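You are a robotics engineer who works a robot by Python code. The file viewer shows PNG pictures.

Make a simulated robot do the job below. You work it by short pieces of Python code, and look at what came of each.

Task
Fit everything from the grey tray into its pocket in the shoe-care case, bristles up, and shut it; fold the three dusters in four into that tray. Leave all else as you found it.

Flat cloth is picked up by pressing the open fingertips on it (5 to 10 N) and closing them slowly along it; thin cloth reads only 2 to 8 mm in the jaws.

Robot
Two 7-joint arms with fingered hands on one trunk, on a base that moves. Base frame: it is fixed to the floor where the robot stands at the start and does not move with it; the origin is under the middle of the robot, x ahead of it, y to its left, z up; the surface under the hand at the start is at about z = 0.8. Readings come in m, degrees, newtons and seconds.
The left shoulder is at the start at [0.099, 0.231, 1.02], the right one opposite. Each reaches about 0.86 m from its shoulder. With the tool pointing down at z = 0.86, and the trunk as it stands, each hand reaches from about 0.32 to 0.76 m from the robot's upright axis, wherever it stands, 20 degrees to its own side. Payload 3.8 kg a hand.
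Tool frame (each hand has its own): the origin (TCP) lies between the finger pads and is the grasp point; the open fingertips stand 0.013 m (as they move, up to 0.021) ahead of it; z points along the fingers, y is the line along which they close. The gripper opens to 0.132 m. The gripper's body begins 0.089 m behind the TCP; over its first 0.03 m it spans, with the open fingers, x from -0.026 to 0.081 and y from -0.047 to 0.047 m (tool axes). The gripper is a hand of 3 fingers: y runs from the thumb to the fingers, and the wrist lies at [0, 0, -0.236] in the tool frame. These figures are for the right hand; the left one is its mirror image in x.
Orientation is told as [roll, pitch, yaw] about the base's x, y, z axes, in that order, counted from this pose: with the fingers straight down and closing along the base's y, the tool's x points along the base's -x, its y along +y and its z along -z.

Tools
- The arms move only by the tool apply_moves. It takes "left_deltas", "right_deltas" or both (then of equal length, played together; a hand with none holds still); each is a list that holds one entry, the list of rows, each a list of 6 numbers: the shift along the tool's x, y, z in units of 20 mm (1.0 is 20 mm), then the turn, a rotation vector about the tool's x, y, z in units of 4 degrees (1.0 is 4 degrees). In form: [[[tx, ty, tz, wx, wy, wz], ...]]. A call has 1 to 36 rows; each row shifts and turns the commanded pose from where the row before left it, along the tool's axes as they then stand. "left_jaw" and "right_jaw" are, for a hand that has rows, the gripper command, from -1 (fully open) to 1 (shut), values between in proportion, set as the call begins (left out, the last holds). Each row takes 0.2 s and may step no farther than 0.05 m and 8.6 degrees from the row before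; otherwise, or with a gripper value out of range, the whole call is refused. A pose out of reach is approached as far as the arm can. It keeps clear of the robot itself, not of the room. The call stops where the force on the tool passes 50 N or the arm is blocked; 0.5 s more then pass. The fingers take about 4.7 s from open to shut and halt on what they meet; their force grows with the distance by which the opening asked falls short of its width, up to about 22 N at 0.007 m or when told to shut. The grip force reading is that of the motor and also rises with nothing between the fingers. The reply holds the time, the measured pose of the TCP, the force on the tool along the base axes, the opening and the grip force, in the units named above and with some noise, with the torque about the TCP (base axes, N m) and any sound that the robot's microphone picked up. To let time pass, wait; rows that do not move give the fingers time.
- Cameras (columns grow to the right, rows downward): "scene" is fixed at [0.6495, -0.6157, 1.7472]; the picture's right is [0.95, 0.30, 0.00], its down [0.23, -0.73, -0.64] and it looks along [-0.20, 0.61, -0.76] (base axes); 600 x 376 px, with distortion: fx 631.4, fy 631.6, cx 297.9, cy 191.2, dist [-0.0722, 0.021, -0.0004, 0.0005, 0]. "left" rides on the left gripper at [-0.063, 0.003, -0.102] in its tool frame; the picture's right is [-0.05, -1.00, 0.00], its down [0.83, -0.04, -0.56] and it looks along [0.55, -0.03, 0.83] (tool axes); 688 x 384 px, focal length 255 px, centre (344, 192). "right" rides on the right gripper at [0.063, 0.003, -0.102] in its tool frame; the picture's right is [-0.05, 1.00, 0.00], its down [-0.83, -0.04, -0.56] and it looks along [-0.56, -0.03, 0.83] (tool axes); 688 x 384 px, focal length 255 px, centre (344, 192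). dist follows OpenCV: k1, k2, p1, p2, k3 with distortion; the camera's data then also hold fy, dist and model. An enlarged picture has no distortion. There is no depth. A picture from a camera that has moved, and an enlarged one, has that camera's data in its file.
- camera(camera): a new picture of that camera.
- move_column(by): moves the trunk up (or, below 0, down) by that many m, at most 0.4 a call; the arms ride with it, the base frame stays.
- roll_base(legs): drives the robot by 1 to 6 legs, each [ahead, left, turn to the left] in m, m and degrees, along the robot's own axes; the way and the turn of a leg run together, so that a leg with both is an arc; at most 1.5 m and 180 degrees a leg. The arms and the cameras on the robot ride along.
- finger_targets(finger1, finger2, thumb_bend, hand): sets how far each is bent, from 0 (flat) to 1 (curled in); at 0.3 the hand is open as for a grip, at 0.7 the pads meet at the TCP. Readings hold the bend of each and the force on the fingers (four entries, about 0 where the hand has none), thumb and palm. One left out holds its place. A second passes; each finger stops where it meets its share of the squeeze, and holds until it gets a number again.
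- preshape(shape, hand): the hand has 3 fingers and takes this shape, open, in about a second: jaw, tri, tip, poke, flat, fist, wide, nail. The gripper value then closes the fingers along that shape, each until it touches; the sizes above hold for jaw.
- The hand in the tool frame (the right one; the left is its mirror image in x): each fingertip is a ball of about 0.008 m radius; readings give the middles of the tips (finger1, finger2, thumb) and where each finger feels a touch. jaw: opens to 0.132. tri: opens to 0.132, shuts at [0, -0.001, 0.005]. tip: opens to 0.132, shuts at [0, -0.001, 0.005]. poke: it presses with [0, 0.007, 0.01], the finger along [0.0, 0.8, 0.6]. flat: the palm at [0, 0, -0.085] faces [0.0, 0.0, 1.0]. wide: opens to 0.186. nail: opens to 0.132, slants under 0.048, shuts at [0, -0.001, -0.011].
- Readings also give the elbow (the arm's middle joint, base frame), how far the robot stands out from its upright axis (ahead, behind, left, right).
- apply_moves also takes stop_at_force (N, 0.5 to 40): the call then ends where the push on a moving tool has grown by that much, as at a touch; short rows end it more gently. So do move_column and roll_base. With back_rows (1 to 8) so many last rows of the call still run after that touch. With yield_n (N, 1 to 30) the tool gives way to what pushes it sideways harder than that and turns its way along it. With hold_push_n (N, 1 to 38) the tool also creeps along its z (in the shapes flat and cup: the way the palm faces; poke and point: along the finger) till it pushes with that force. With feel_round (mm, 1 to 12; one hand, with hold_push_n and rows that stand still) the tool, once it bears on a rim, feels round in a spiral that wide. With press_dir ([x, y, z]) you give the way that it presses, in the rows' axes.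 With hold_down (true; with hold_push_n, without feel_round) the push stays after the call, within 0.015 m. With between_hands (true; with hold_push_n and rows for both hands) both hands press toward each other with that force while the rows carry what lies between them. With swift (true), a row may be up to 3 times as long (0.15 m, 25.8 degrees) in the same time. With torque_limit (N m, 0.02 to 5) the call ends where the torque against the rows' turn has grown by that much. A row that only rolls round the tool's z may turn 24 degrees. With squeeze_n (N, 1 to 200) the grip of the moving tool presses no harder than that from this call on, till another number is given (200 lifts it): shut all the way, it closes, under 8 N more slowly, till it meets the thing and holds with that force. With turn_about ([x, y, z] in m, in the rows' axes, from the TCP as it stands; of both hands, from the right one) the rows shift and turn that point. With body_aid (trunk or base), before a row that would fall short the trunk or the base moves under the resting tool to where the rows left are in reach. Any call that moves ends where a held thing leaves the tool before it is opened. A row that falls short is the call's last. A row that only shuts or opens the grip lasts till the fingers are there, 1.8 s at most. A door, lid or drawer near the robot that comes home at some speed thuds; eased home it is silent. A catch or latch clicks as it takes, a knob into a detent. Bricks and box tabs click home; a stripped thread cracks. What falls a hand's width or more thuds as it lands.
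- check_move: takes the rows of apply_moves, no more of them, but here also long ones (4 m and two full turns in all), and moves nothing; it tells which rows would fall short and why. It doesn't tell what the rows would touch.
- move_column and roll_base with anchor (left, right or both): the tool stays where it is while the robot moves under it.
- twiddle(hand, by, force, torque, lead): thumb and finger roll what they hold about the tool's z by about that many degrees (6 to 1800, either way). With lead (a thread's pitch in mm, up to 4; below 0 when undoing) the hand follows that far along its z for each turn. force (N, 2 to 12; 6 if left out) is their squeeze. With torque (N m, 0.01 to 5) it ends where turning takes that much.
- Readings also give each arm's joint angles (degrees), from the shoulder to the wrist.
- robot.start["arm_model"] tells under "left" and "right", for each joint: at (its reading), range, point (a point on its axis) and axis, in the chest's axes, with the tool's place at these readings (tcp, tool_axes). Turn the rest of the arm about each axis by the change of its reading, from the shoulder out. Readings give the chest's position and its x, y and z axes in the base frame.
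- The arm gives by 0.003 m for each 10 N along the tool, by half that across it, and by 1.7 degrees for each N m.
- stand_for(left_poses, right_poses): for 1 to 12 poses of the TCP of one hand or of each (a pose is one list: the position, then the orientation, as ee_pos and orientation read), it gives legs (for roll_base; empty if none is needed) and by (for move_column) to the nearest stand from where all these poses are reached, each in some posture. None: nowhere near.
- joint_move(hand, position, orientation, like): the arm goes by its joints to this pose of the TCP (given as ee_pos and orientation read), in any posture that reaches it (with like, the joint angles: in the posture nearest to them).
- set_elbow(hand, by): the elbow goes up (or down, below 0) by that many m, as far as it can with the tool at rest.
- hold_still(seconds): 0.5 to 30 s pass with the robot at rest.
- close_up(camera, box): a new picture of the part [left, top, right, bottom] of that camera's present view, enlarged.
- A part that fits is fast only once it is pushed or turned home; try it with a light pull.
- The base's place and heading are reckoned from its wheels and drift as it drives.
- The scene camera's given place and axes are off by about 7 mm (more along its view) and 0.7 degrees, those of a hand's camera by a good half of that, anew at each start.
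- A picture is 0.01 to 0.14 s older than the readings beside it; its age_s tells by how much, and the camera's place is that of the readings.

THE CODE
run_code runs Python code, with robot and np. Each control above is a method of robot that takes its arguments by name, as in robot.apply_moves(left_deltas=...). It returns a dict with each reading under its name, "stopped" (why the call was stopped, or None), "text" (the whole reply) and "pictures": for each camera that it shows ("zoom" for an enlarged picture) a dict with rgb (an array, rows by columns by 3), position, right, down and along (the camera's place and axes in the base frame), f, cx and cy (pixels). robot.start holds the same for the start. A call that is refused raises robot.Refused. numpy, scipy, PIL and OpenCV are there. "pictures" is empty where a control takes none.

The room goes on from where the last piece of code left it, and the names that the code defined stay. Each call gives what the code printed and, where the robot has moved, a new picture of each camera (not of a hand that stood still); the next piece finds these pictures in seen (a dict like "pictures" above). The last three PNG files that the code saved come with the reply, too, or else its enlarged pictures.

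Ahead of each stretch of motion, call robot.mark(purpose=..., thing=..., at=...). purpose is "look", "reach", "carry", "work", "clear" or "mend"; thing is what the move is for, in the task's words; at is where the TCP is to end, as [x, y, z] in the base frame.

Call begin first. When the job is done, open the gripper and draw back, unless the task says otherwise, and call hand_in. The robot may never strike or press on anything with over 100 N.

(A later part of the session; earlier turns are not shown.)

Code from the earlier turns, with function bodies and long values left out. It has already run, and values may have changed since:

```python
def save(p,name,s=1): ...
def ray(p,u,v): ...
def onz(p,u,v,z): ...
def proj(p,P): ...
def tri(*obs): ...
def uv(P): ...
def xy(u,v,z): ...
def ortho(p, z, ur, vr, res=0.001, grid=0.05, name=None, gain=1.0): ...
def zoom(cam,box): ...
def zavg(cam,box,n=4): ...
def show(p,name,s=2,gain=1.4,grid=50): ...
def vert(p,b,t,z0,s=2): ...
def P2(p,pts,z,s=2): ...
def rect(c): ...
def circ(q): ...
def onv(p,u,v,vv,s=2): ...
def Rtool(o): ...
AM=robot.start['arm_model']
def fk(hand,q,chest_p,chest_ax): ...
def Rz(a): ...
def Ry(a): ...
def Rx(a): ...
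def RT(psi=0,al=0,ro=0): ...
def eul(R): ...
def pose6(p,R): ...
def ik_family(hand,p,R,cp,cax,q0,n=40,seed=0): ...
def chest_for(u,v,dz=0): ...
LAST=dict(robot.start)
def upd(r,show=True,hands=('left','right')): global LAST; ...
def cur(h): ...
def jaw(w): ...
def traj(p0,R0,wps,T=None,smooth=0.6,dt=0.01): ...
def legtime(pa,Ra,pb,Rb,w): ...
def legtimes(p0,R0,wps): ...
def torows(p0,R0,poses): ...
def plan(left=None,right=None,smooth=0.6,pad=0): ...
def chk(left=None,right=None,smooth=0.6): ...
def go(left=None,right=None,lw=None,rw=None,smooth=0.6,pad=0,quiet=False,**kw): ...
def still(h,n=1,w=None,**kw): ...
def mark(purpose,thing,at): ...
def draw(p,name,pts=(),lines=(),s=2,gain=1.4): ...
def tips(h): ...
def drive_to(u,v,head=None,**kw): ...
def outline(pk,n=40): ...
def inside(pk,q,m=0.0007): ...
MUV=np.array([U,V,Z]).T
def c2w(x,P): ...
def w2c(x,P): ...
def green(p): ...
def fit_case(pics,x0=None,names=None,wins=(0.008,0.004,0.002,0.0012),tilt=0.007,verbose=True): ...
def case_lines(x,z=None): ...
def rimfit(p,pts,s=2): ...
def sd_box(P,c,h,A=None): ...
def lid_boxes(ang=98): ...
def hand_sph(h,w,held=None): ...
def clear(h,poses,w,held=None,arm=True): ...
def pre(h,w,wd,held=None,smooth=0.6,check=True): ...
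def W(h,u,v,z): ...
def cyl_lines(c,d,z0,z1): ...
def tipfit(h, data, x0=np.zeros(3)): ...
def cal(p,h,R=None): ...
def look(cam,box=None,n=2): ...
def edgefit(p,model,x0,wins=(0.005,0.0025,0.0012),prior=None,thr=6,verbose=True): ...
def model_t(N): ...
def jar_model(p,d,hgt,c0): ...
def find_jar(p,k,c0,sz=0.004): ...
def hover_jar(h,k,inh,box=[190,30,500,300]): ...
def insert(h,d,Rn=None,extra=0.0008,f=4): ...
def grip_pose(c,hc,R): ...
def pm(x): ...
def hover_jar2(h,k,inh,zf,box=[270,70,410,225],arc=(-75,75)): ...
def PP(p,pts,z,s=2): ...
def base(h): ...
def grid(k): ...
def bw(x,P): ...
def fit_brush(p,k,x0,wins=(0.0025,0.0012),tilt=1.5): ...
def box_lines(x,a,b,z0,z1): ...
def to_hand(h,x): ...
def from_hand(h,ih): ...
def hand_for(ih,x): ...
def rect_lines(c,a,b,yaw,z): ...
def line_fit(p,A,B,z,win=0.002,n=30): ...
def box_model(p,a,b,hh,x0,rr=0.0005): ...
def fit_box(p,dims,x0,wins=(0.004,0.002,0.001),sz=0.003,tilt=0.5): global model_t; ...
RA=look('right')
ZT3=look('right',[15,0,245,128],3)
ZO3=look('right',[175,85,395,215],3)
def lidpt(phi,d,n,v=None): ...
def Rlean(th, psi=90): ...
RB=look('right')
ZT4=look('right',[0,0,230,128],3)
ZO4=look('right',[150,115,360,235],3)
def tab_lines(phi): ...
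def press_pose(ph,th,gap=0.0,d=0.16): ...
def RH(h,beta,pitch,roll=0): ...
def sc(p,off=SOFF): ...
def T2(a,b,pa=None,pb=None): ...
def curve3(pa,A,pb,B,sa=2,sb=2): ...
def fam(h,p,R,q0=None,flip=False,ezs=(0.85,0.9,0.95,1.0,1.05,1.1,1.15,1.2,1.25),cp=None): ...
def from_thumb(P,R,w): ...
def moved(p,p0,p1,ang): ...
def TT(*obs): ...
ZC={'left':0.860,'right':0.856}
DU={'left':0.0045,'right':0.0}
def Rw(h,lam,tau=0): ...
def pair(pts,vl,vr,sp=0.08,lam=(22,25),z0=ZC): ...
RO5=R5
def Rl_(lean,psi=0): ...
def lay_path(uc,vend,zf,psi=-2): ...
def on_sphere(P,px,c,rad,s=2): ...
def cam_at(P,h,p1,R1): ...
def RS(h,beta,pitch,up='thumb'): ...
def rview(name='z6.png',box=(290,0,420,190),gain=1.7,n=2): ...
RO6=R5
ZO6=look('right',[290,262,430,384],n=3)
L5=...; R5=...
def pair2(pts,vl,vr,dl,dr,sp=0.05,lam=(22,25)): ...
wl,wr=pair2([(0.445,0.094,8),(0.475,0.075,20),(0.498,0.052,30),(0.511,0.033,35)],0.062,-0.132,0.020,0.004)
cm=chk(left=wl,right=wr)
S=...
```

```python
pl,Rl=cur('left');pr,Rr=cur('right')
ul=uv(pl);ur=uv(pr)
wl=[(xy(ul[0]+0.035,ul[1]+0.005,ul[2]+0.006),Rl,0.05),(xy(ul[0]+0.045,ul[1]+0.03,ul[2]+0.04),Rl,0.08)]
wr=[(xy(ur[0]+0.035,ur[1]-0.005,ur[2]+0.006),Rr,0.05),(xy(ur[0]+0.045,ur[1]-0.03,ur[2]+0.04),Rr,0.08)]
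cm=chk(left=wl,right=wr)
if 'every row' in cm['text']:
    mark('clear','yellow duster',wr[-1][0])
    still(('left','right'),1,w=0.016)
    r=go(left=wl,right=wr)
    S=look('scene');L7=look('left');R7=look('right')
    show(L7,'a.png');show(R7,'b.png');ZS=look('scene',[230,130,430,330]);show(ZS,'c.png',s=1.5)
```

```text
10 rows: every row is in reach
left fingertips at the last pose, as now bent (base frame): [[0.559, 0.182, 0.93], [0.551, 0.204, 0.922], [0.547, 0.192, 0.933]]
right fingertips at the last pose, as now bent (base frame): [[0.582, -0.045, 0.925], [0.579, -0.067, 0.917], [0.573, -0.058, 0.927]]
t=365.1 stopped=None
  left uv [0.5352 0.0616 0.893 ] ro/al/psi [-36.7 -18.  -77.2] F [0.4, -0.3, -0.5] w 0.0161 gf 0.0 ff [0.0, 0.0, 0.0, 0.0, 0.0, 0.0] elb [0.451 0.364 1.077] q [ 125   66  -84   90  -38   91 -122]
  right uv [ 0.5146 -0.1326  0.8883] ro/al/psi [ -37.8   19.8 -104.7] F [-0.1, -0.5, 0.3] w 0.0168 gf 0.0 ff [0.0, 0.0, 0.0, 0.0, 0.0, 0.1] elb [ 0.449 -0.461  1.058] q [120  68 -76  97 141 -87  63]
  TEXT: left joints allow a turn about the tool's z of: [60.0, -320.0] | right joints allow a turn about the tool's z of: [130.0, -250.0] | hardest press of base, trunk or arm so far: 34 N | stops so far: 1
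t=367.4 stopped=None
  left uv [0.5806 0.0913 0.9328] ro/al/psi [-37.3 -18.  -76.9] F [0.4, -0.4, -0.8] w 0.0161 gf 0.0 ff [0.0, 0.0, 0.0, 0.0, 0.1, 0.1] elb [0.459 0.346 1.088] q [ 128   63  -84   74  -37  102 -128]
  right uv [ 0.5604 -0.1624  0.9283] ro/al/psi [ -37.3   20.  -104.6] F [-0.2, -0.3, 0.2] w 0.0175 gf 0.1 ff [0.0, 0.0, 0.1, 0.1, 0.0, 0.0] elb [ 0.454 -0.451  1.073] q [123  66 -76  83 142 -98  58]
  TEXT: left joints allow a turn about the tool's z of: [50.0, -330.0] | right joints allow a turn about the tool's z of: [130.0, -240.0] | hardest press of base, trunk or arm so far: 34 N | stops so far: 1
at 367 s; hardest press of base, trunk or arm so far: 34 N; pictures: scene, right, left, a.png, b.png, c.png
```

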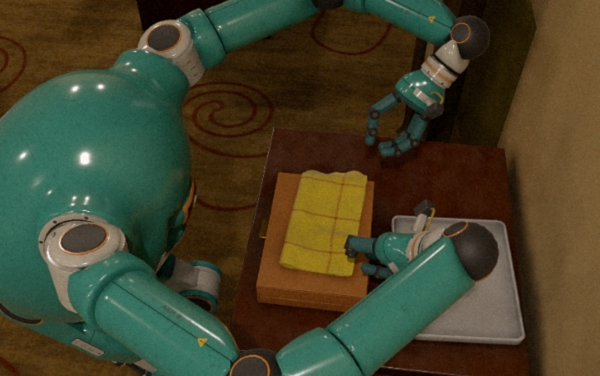

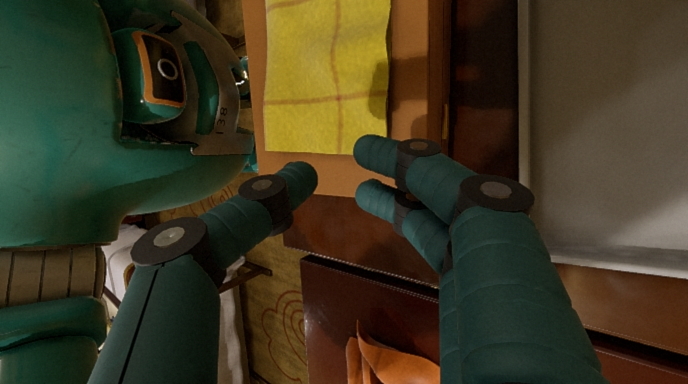

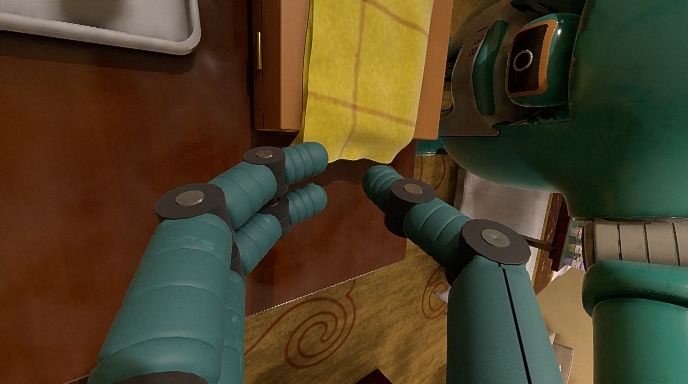

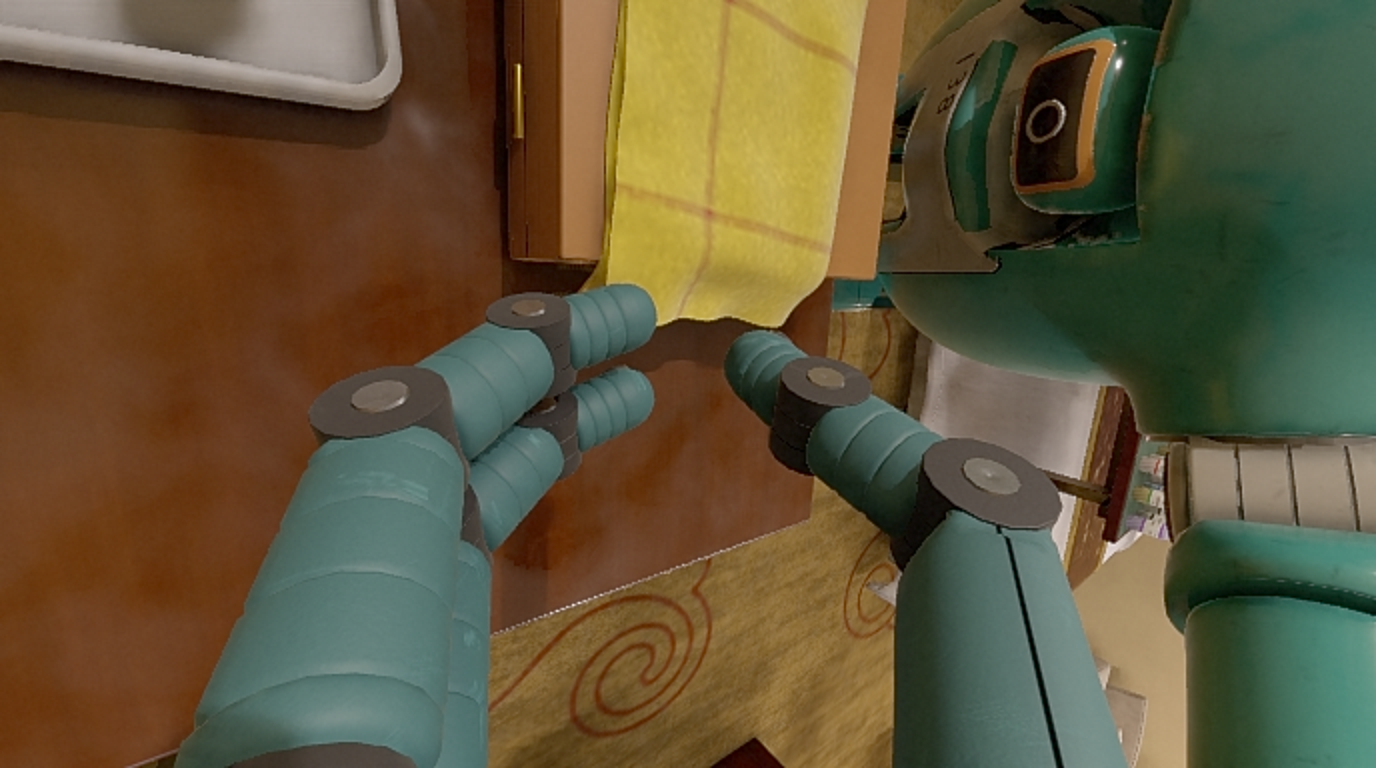

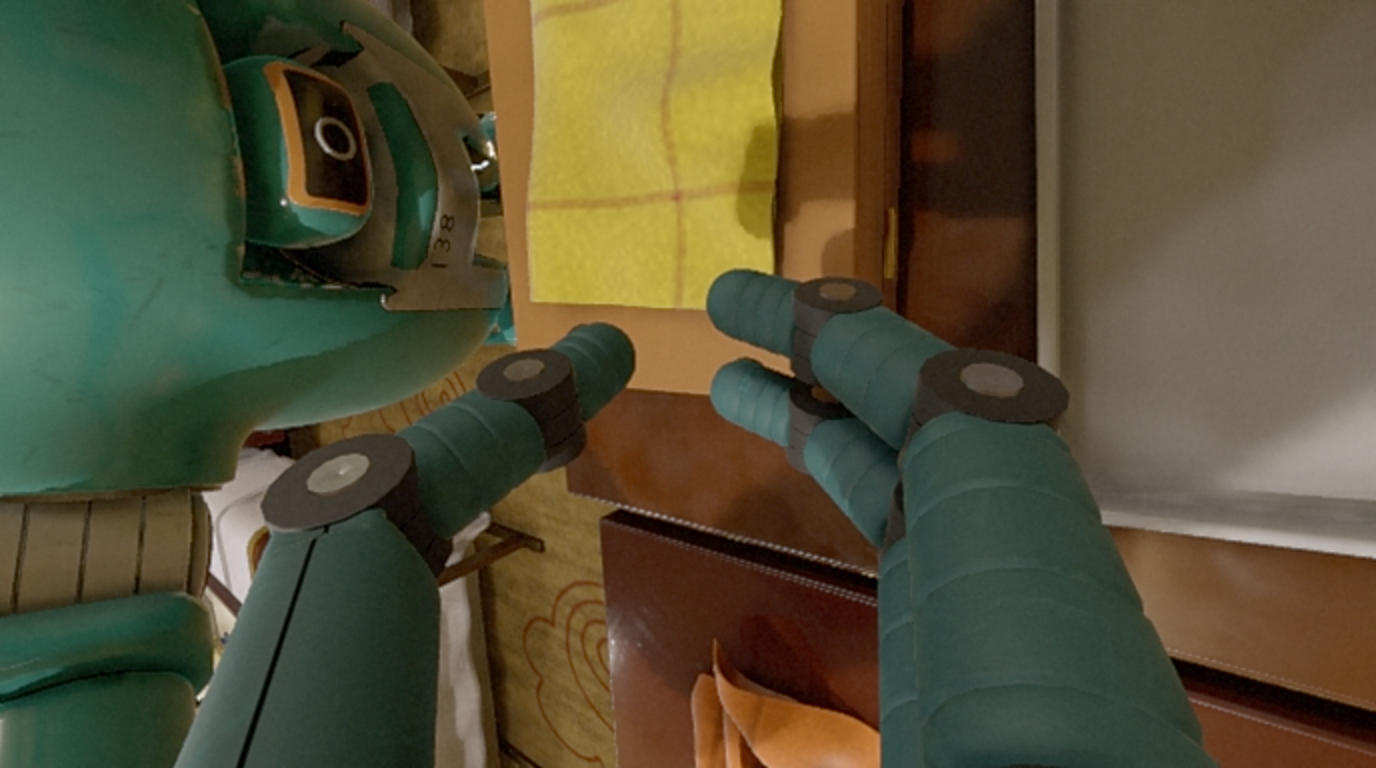

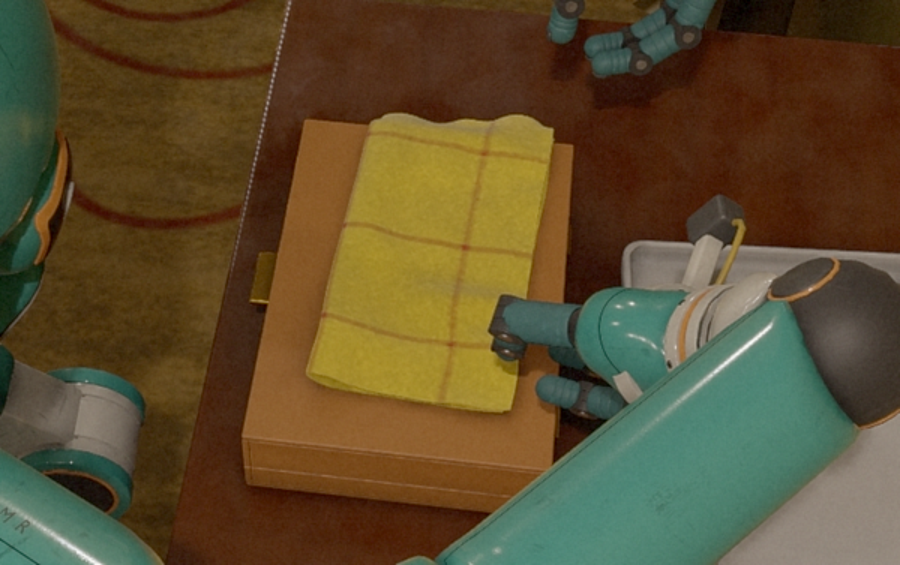

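```python
ZL=look('left',[270,90,450,190],n=3);show(ZL,'a.png',s=2)
ZS=look('scene',[295,155,385,205],n=4);show(ZS,'b.png',s=2)
ortho(L7,0.864,(0.40,0.62),(-0.08,0.13),res=0.0003,grid=0.02,name='c.png',gain=1.4)
```

```text
at 367 s; hardest press of base, trunk or arm so far: 34 N; pictures: a.png, b.png, c.png
```

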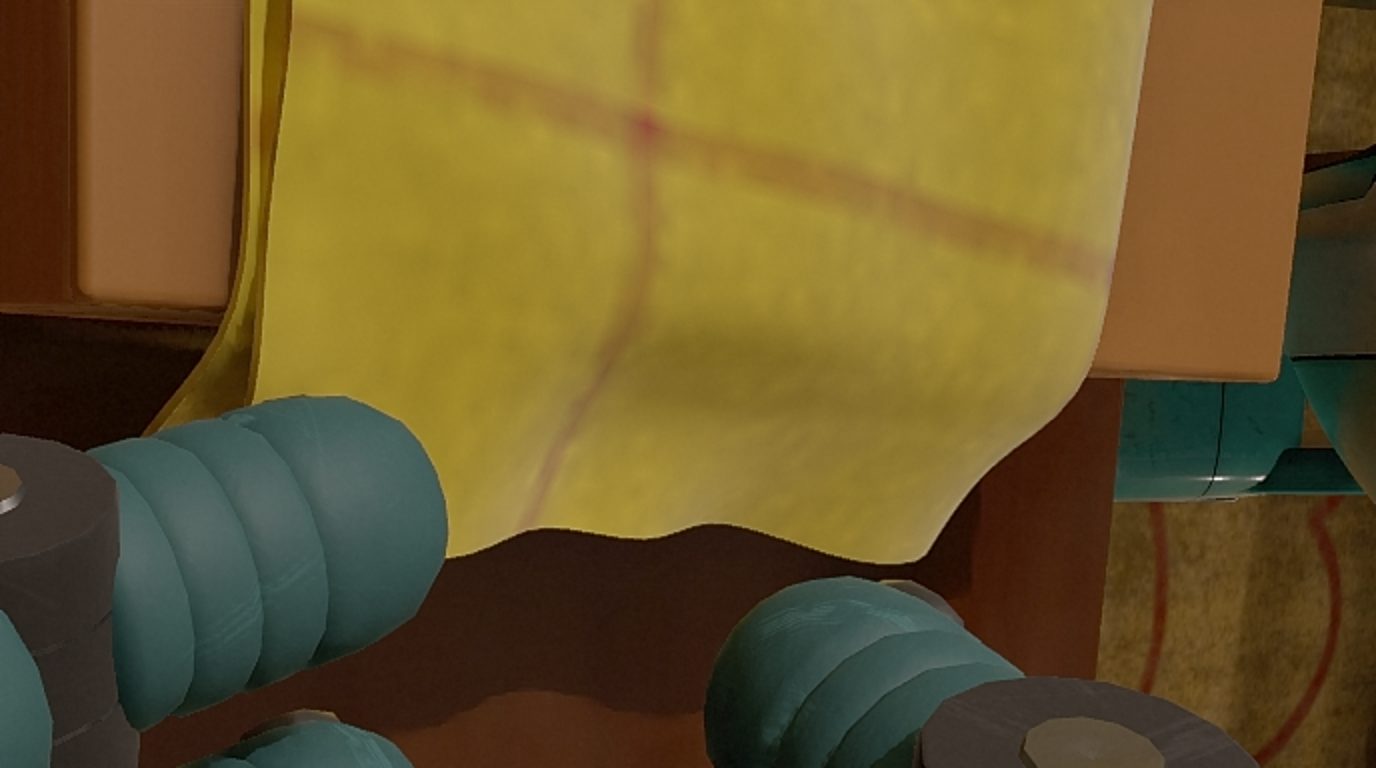

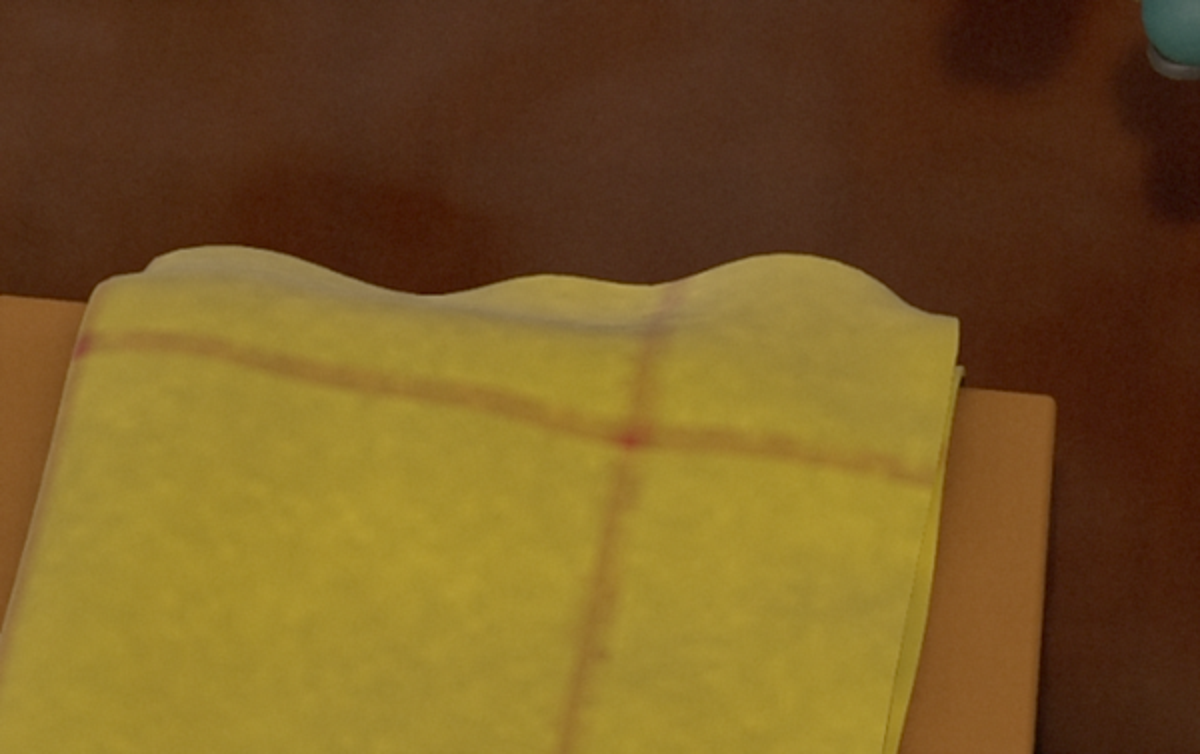

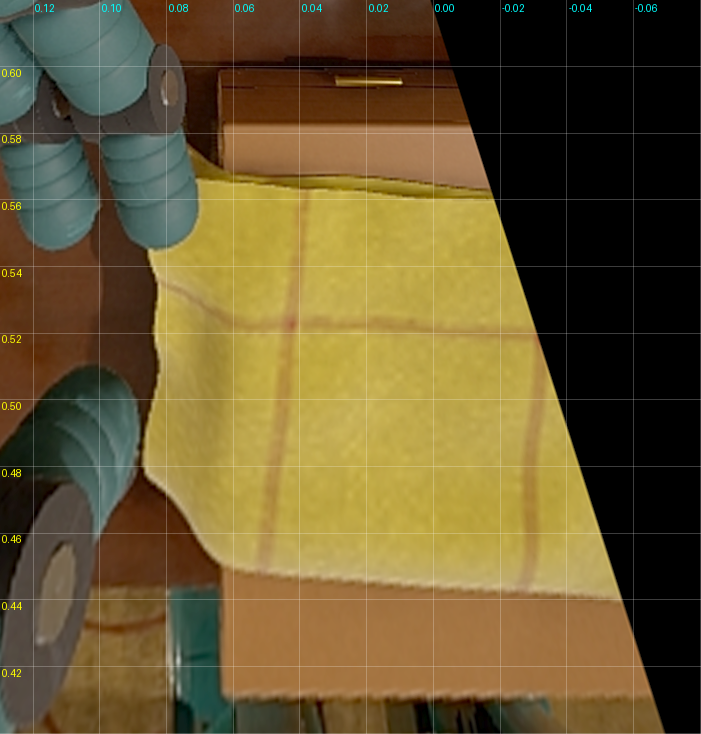

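```python
p,R=cur('left')
Sx=sc(ZS,off=(0.010,-0.003,0.005))
print('cross',TT((ZL,648,127),(Sx,632,438)))
print('stripe end',TT((ZL,527,530),(Sx,682,283)))
print('case corner',TT((ZL,82,298),(Sx,1052,398)), P2(ZL,[(82,298)],0.860),P2(Sx,[(1052,398)],0.860))
print('near lobe',TT((ZL,900,562),(Sx,200,246)))
print('mid lobe',TT((ZL,640,540),(Sx,560,275)))
print('mid dip',TT((ZL,715,524),(Sx,435,296)))
print('fold cross',TT((ZL,1112,272),(Sx,82,347)))
print(np.round(Rl_(55)@np.eye(3),2), np.round(uv(Rl_(55)[:,1]),2), np.round(uv(Rl_(55)[:,2]),2))
print(LAST['left_fingertips'])
fam('left',xy(0.505,0.085,0.858),Rl_(55))
print(LAST['left_joint angles'])
```

```text
cross (array([0.5225, 0.0428, 0.8644]), [0.0001, 0.0001], array([-0.0112, -0.008 ,  0.1011]))
stripe end (array([0.5268, 0.0841, 0.852 ]), [0.0002, 0.0002], array([0.03  , 0.0026, 0.0926]))
case corner (array([0.5803, 0.063 , 0.8586]), [0.0001, 0.0001], array([-0.0032,  0.0425,  0.067 ])) [[0.5807 0.0631 0.86  ]] [[0.5803 0.0617 0.86  ]]
near lobe (array([0.457 , 0.0904, 0.8418]), [0.0008, 0.0008], array([ 0.0539, -0.0486,  0.1352]))
mid lobe (array([0.5092, 0.0856, 0.8497]), [0.0003, 0.0003], array([ 0.0358, -0.0105,  0.1032]))
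mid dip (array([0.4917, 0.0847, 0.843 ]), [0.0002, 0.0002], array([ 0.0408, -0.0209,  0.118 ]))
fold cross (array([0.4443, 0.0518, 0.8617]), [0.0004, 0.0004], array([ 0.0148, -0.0704,  0.1415]))
[[-0.98 -0.1   0.15]
 [-0.18  0.56 -0.81]
 [ 0.   -0.82 -0.57]] [-0.    0.57 -0.82] [-0.   -0.82 -0.57]
[[-0.0122, 0.0164, 0.0051], [0.0119, 0.017, 0.0053], [-0.0004, -0.0171, 0.0043]]
    [ 51  63   0 124 -71  76 -36] [0.31 0.45 0.85]
    [ 52  73  -7 124 -64  66 -41] [0.3  0.48 0.9 ]
    [ 55  83 -16 125 -57  57 -47] [0.3  0.49 0.95]
    [ 65  92 -31 125 -48  49 -55] [0.3 0.5 1. ]
    [ 90  98 -62 126 -37  42 -65] [0.3  0.49 1.05]
    [ 138   98 -117  126  -25   36  -79] [0.31 0.48 1.1 ]
    [ 163   92 -147  125  -10   34  -94] [0.32 0.46 1.14]
[128.3, 62.7, -83.6, 74.0, -36.6, 102.5, -128.0]
at 367 s; hardest press of base, trunk or arm so far: 34 N; pictures: none, as the robot has not moved
```

```python
for lean in (40,45,50,55):
    for w in (0.03,0.04,0.05):
        S_=hand_sph('left',w,None);R_=Rl_(lean);P=(S_[:,:3]@R_.T)@MUV
        tip=uv(R_@np.array([0,w/2+0.008,0.005]));th=uv(R_@np.array([0,-w/2-0.008,0.004]))
        print(lean,w,'lowest below tip centre',round((P[:,2]-S_[:,3]).min()-tip[2],4),'tip',np.round(tip,3),'thumb',np.round(th,3))
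show(ZO6,'a.png');show(RO6,'b.png');show(RO5,'c.png')
for q in (ZO6,RO6,RO5): print(np.round(uv(q['position']),3),np.round(uv(q['along']),2),np.round(uv(q['right']),2))
```

```text
40 0.03 lowest below tip centre -0.0085 tip [-0.     0.014 -0.019] thumb [ 0.    -0.02   0.012]
40 0.04 lowest below tip centre -0.0085 tip [-0.     0.018 -0.022] thumb [-0.    -0.024  0.015]
40 0.05 lowest below tip centre -0.0085 tip [-0.     0.022 -0.025] thumb [ 0.    -0.028  0.018]
45 0.03 lowest below tip centre -0.0085 tip [ 0.     0.013 -0.02 ] thumb [ 0.    -0.019  0.013]
45 0.04 lowest below tip centre -0.0085 tip [-0.     0.016 -0.023] thumb [ 0.    -0.023  0.017]
45 0.05 lowest below tip centre -0.0085 tip [-0.     0.02  -0.027] thumb [ 0.    -0.026  0.021]
50 0.03 lowest below tip centre -0.0085 tip [ 0.     0.011 -0.021] thumb [ 0.    -0.018  0.015]
50 0.04 lowest below tip centre -0.0085 tip [-0.     0.014 -0.025] thumb [ 0.    -0.021  0.019]
50 0.05 lowest below tip centre -0.0085 tip [-0.     0.017 -0.028] thumb [-0.    -0.024  0.023]
55 0.03 lowest below tip centre -0.0085 tip [-0.     0.009 -0.022] thumb [ 0.    -0.016  0.017]
55 0.04 lowest below tip centre -0.0085 tip [-0.     0.012 -0.026] thumb [ 0.    -0.019  0.021]
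55 0.05 lowest below tip centre -0.0085 tip [-0.     0.015 -0.03 ] thumb [-0.    -0.022  0.025]
[ 0.561 -0.122  1.235] [-0.03 -0.15 -0.99] [ 1.   -0.04 -0.02]
[ 0.561 -0.122  1.235] [-0.03 -0.15 -0.99] [ 1.   -0.04 -0.02]
[ 0.506 -0.299  1.09 ] [-0.03 -0.32 -0.95] [ 1.   -0.06 -0.01]
at 367 s; hardest press of base, trunk or arm so far: 34 N; pictures: a.png, b.png, c.png
```

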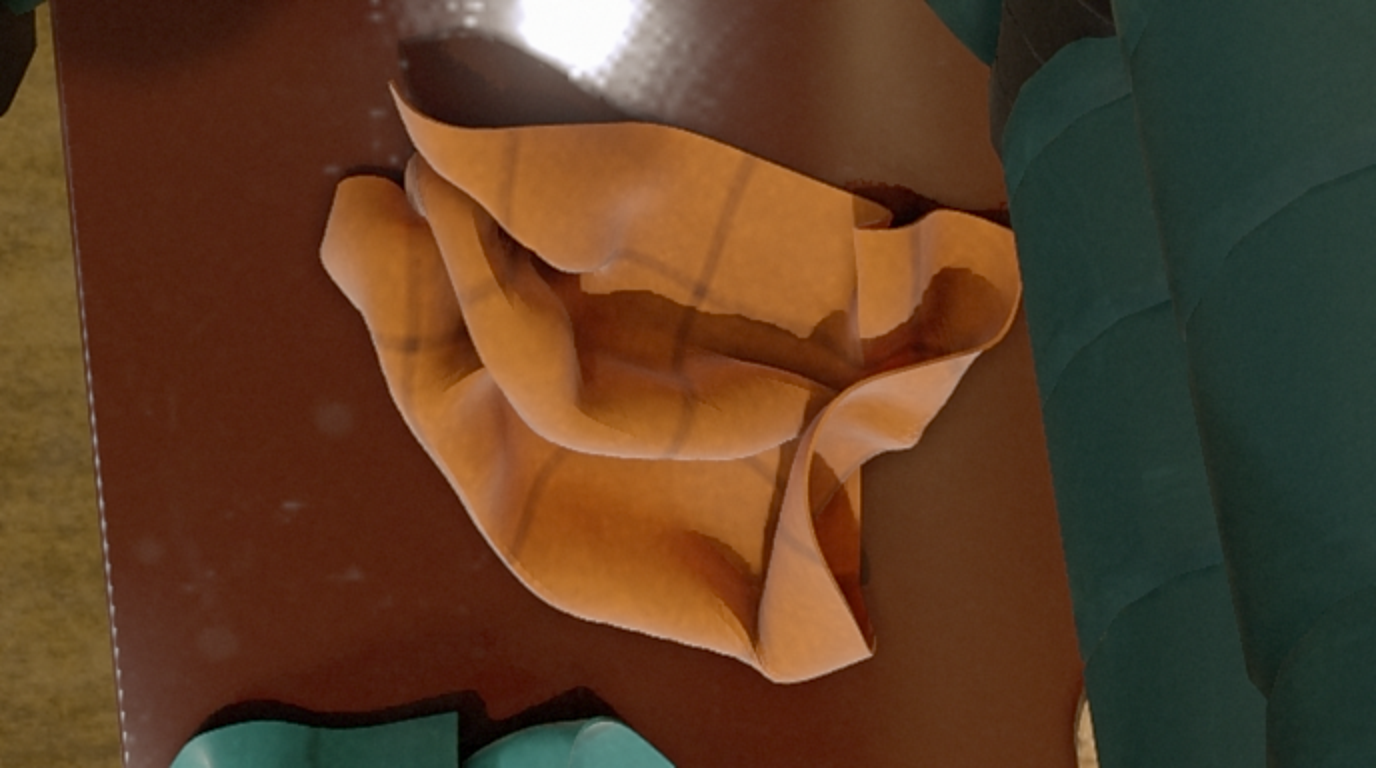

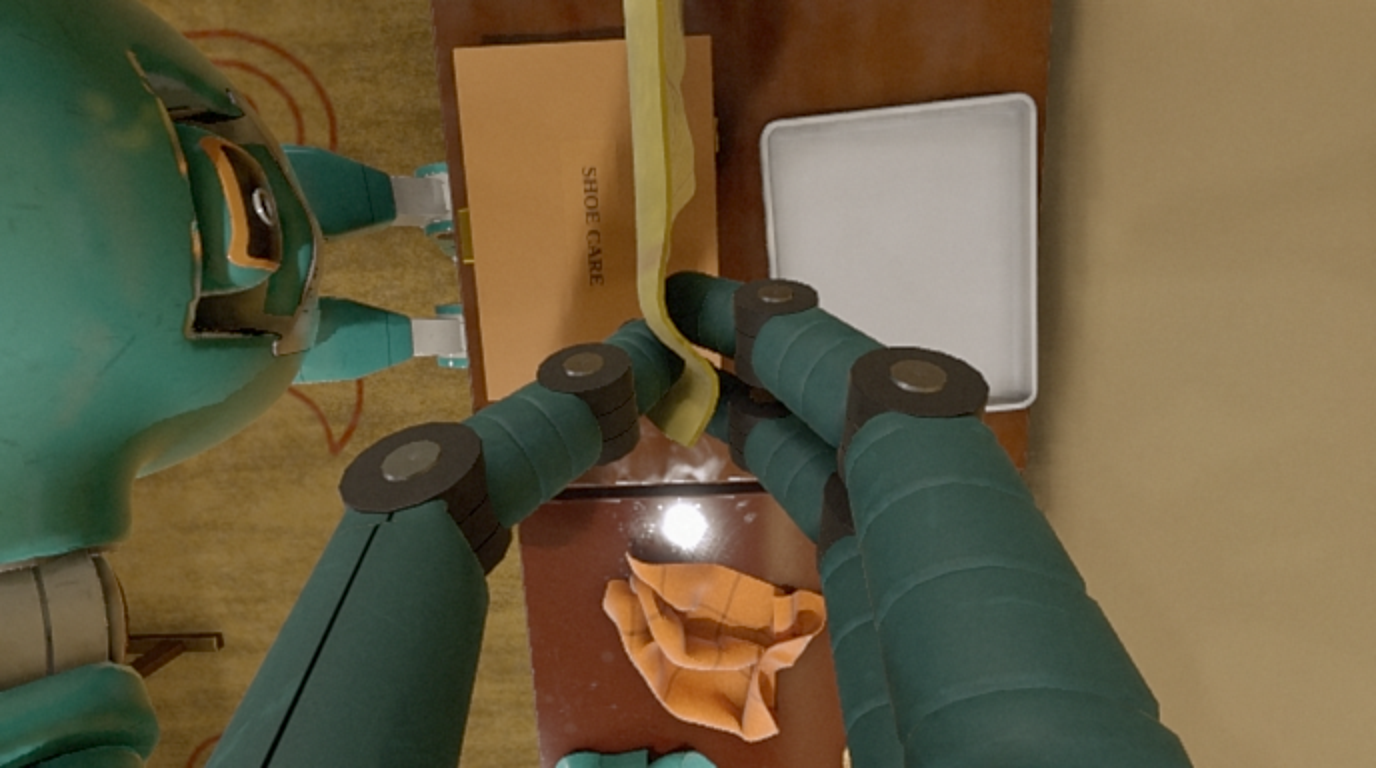

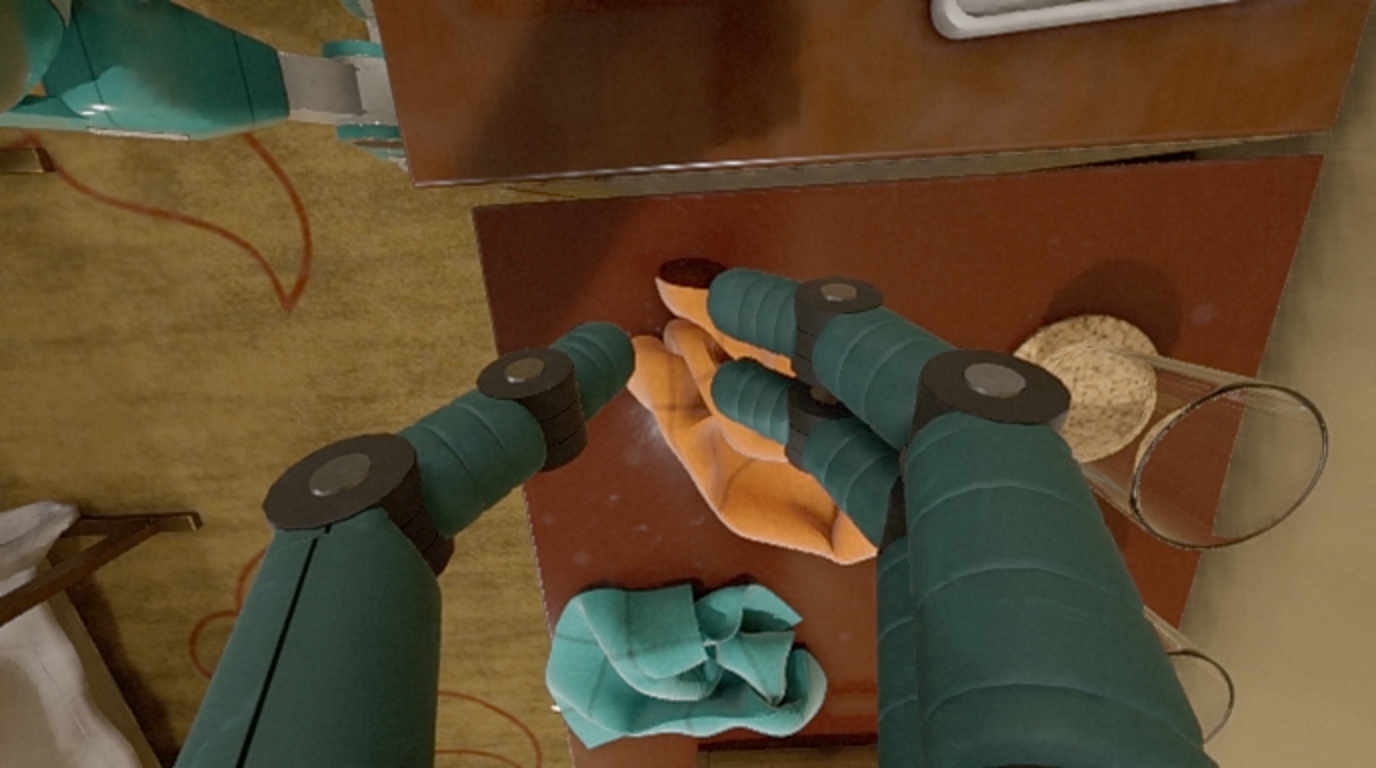

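```python
print(np.round(hand_sph('left',0.04,None)[:40],3))
ZO7=look('right',[320,300,450,384],n=3);show(ZO7,'a.png')
ZS2=look('scene',[270,290,450,376],n=3);show(ZS2,'b.png')
p,R=cur('right')
print(TT((ZO6,390,83),(RO5,657,278),(R7,715,641)))
print(np.round(uv(R7['position']),3))
```

```text
[[ 0.    -0.022 -0.1    0.029]
 [ 0.     0.    -0.1    0.029]
 [ 0.     0.022 -0.1    0.029]
 [ 0.    -0.022 -0.12   0.029]
 [ 0.     0.    -0.12   0.029]
 [ 0.     0.022 -0.12   0.029]
 [ 0.     0.    -0.14   0.037]
 [ 0.     0.    -0.16   0.037]
 [ 0.     0.    -0.18   0.037]
 [ 0.     0.    -0.2    0.037]
 [ 0.     0.    -0.236  0.046]
 [-0.067  0.    -0.108  0.018]
 [-0.045  0.    -0.11   0.012]
 [ 0.034  0.    -0.088  0.013]
 [ 0.034  0.    -0.108  0.013]
 [ 0.012  0.028  0.005  0.008]
 [ 0.012  0.037 -0.017  0.01 ]
 [ 0.012  0.05  -0.042  0.012]
 [ 0.012  0.04  -0.066  0.012]
 [-0.012  0.028  0.005  0.008]
 [-0.012  0.037 -0.017  0.01 ]
 [-0.012  0.05  -0.042  0.012]
 [-0.012  0.04  -0.066  0.012]
 [ 0.    -0.028  0.005  0.008]
 [ 0.    -0.037 -0.017  0.01 ]
 [ 0.    -0.05  -0.042  0.012]
 [ 0.    -0.04  -0.066  0.012]]
(array([ 0.4858, -0.3325,  0.8103]), [0.0019, 0.0022, 0.0003], array([-0.2127,  0.0059,  0.0561]))
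[ 0.629 -0.15   1.018]
at 367 s; hardest press of base, trunk or arm so far: 34 N; pictures: a.png, b.png
```

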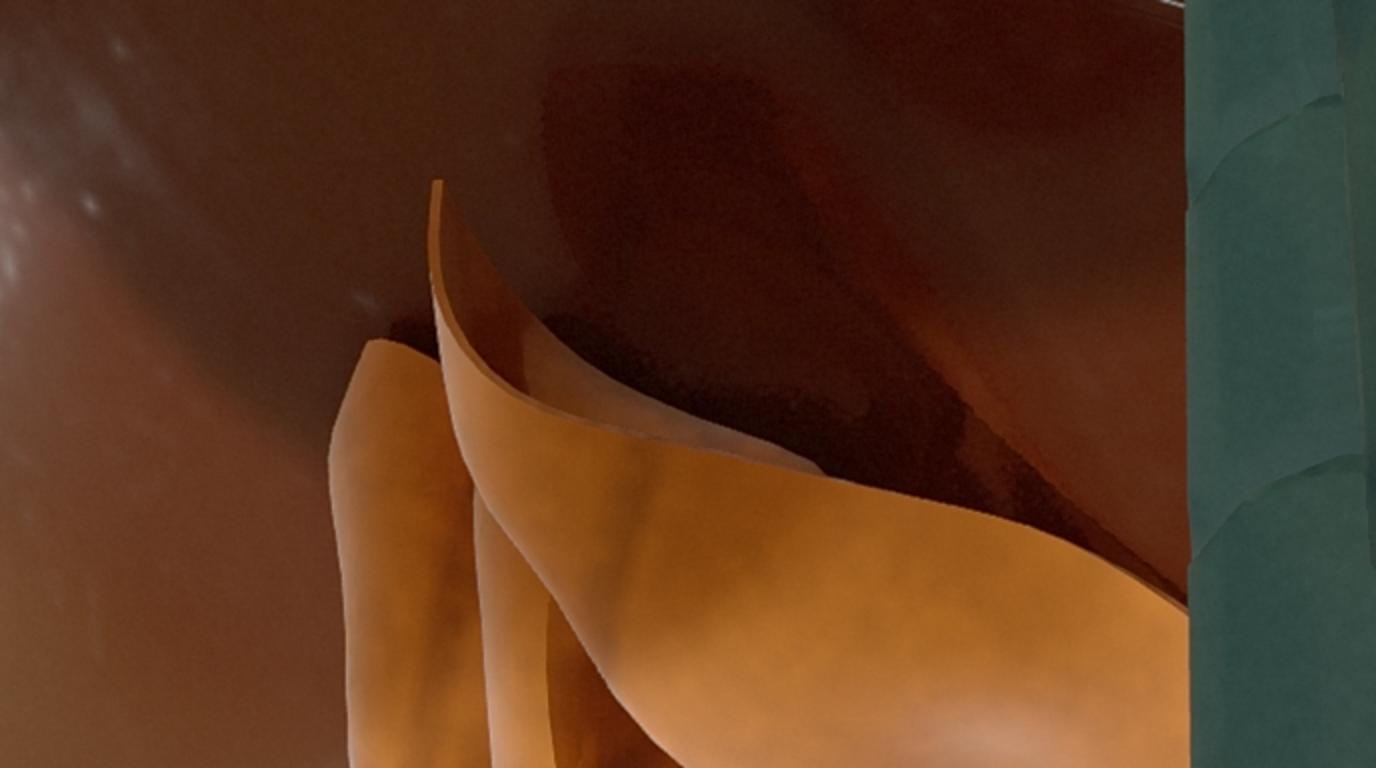

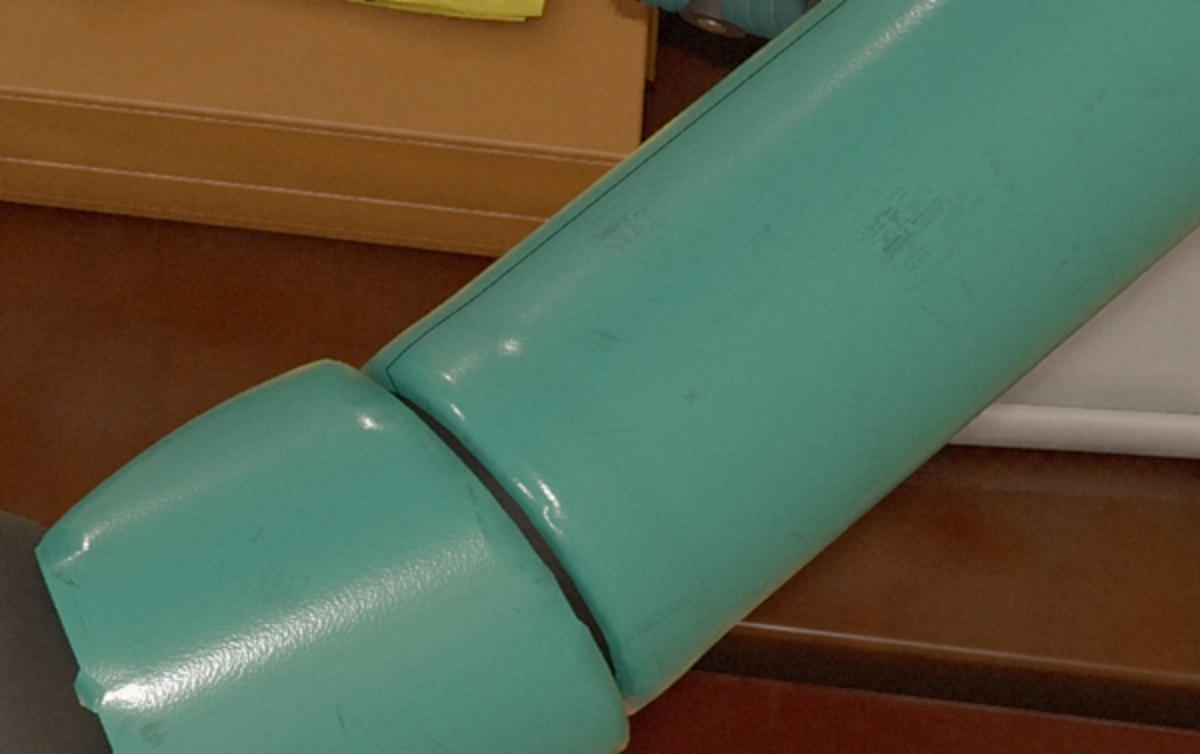

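```python
print('table corner',TT((RO5,473,208),(R7,611,511),(RO6,520,503)))
print('corner',TT((ZO6,390,83),(ZO7,437,181)),TT((RO5,657,278),(ZO7,437,181)))
print('stripe end top edge',TT((ZO6,519,128),(ZO7,645,440)))
print('stripe end low edge',TT((ZO6,497,222),(ZO7,608,678)))
print('near lobe',TT((ZO6,340,182),(ZO7,367,342)))
for n,q in (('RA',RA),('RB',RB),('ZO3',ZO3),('ZO4',ZO4)): print(n,np.round(uv(q['position']),3),np.round(uv(q['along']),2))
show(ZO3,'a.png');show(ZO4,'b.png')
```

```text
table corner (array([ 0.3845, -0.2915,  0.785 ]), [0.0044, 0.0031, 0.0052], array([-0.2081, -0.063 ,  0.1444]))
corner (array([ 0.4871, -0.3321,  0.8109]), [0.0011, 0.0011], array([-0.2118,  0.0066,  0.0551])) (array([ 0.4844, -0.3325,  0.8085]), [0.0009, 0.0009], array([-0.2136,  0.0057,  0.0581]))
stripe end top edge (array([ 0.5241, -0.3375,  0.828 ]), [0.0014, 0.0014], array([-0.2021,  0.0272,  0.0209]))
stripe end low edge (array([ 0.518 , -0.3662,  0.8285]), [0.0007, 0.0007], array([-0.2294,  0.022 ,  0.0118]))
near lobe (array([ 0.4693, -0.3665,  0.8025]), [0.0008, 0.0008], array([-0.2502, -0.0033,  0.0563]))
RA [ 0.414 -0.458  1.068] [ 0.41  0.37 -0.83]
RB [ 0.347 -0.455  1.069] [ 0.41  0.37 -0.83]
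ZO3 [ 0.414 -0.458  1.068] [ 0.41  0.37 -0.83]
ZO4 [ 0.347 -0.455  1.069] [ 0.41  0.37 -0.83]
at 367 s; hardest press of base, trunk or arm so far: 34 N; pictures: a.png, b.png
```

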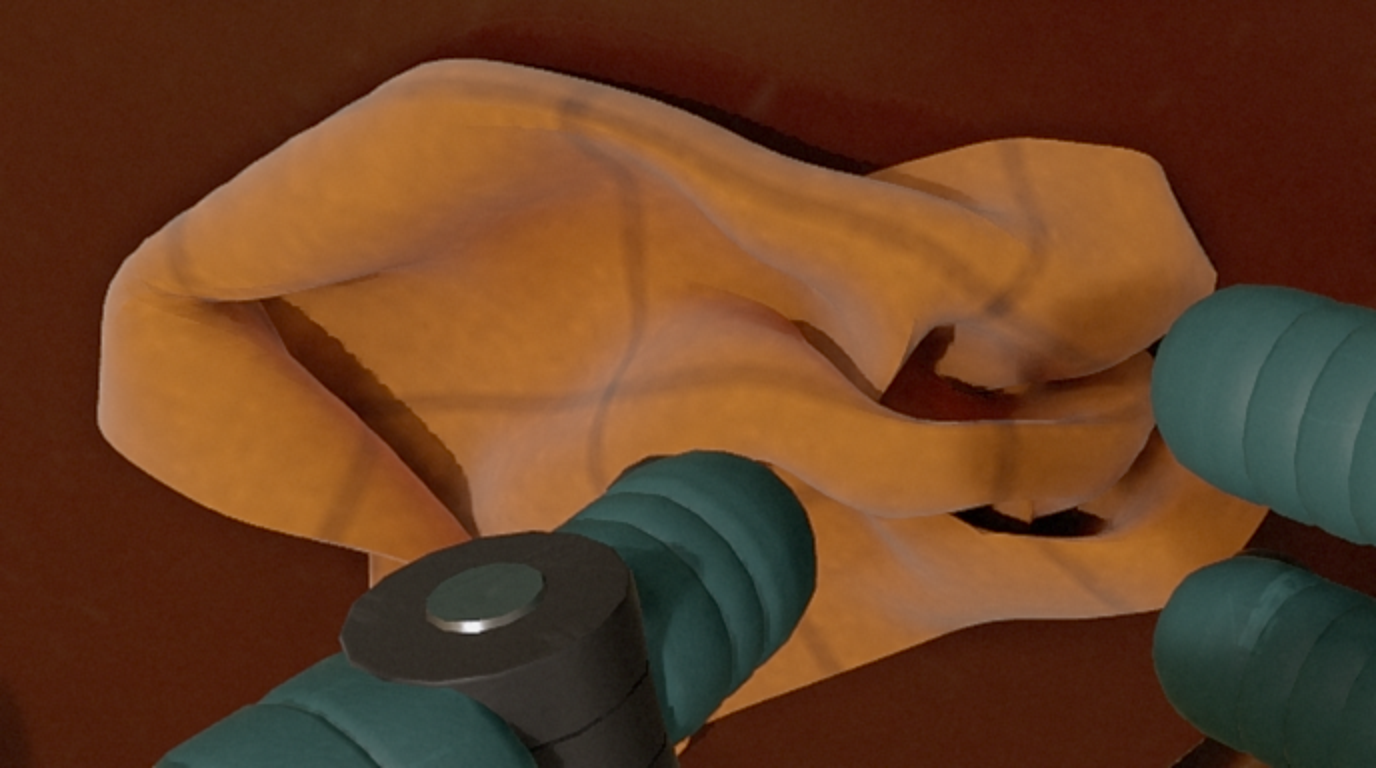

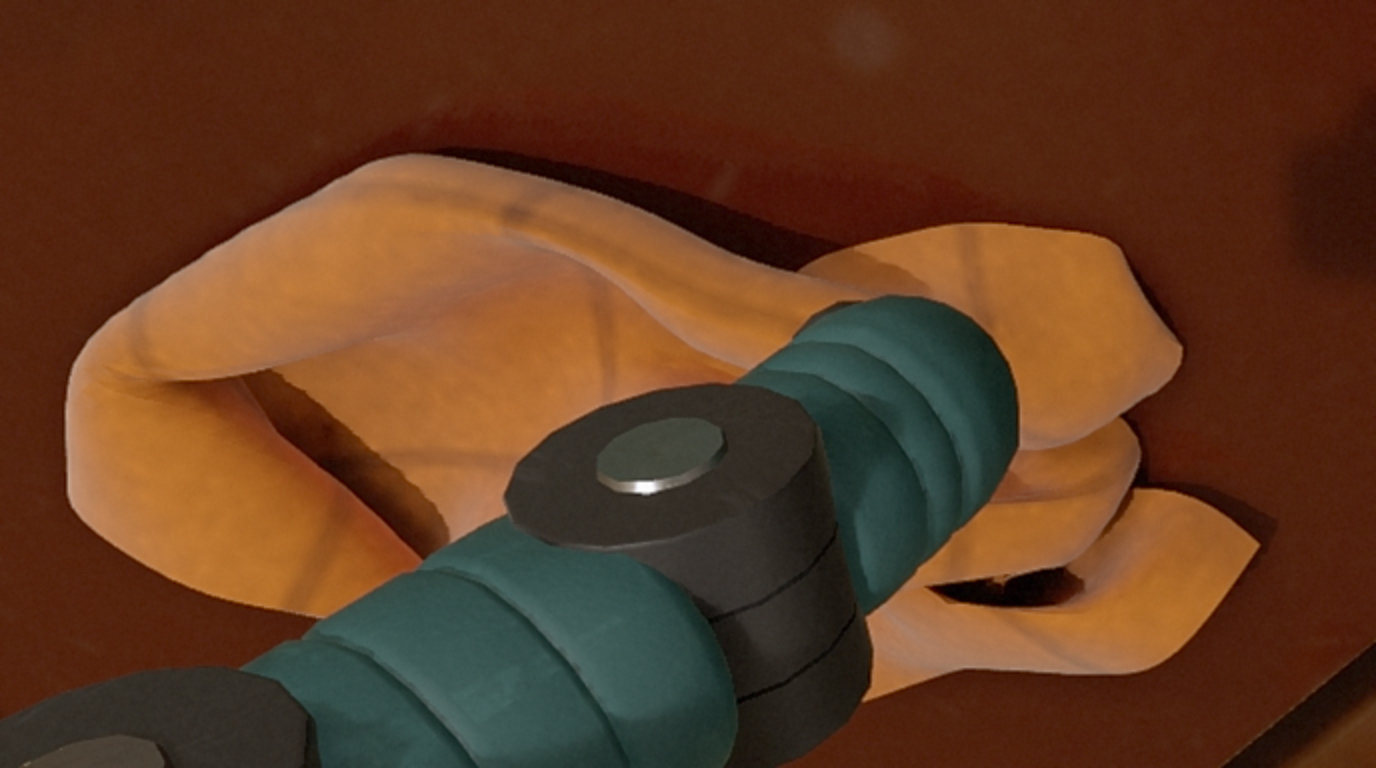

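```python
for b,pt in ((-70,45),(-80,45),(-70,55),(-60,55),(-80,35)):
    Rg=RS('right',b,pt,'fingers');print(b,pt,'wrist',np.round(uv(xy(0.505,-0.355,0.825)-0.236*Rg[:,2]),3));fam('right',xy(0.505,-0.355,0.825),Rg,ezs=(0.9,1.0,1.1,1.2,1.3))
print(LAST['right_joint angles'])
Rg=RS('right',-70,80,'fingers');fam('right',xy(0.485,-0.30,0.93),Rg,ezs=(0.9,1.0,1.1,1.2,1.3))
print(AM['right']['range'])
```

```text
-70 45 wrist [ 0.448 -0.198  0.992]
    [ 132   73 -102  139   77 -112  162] [ 0.43 -0.48  1.1 ]
    [ 160   62 -137  138   83  -88  166] [ 0.42 -0.41  1.2 ]
-80 45 wrist [ 0.476 -0.191  0.992]
    [ 132   71 -102  133   84 -112  168] [ 0.44 -0.47  1.1 ]
    [ 160   60 -136  132   91  -88  169] [ 0.42 -0.4   1.2 ]
-70 55 wrist [ 0.459 -0.228  1.018]
    [ 131   81  -97  139   80 -105  153] [ 0.4  -0.51  1.1 ]
    [ 164   71 -138  138   85  -83  156] [ 0.39 -0.45  1.2 ]
-60 55 wrist [ 0.437 -0.238  1.018]
    [ 131   85  -97  143   75 -103  145] [ 0.38 -0.52  1.1 ]
    [ 166   74 -140  142   78  -81  151] [ 0.37 -0.47  1.2 ]
-80 35 wrist [ 0.471 -0.165  0.96 ]
[123.1, 66.4, -76.1, 83.2, 142.0, -97.8, 58.1]
    [ 124   88  -61  129  110 -108  142] [ 0.36 -0.53  1.1 ]
    [ 170   89 -116  129  113  -91  135] [ 0.32 -0.52  1.18]
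[[-66.0, 170.0], [-23.0, 147.0], [-147.0, 147.0], [2.0, 144.0], [-164.0, 164.0], [-115.0, 115.0], [-172.0, 172.0]]
at 367 s; hardest press of base, trunk or arm so far: 34 N; pictures: none, as the robot has not moved
```

```python
show(ZT3,'a.png');show(ZT4,'b.png')
im=show(RO5,'c.png',s=8);im.crop((520*4,560*4,860*4,768*4)).save('c.png')
for n,q in (('ZT3',ZT3),('ZT4',ZT4),('RO5',RO5)): print(n,np.round(uv(q['position']),3),np.round(uv(q['along']),2),np.round(uv(q['right']),2))
print(P2(RO5,[(590,747),(693,585),(803,622),(795,632),(548,680),(825,690)],0.80))
```

```text
ZT3 [ 0.414 -0.458  1.068] [ 0.41  0.37 -0.83] [-0.67  0.74  0.  ]
ZT4 [ 0.347 -0.455  1.069] [ 0.41  0.37 -0.83] [-0.68  0.74  0.  ]
RO5 [ 0.506 -0.299  1.09 ] [-0.03 -0.32 -0.95] [ 1.   -0.06 -0.01]
[[ 0.402  -0.6971  0.8   ]
 [ 0.4921 -0.544   0.8   ]
 [ 0.5687 -0.5796  0.8   ]
 [ 0.5631 -0.5884  0.8   ]
 [ 0.3785 -0.626   0.8   ]
 [ 0.5862 -0.6446  0.8   ]]
at 367 s; hardest press of base, trunk or arm so far: 34 N; pictures: a.png, b.png, c.png
```

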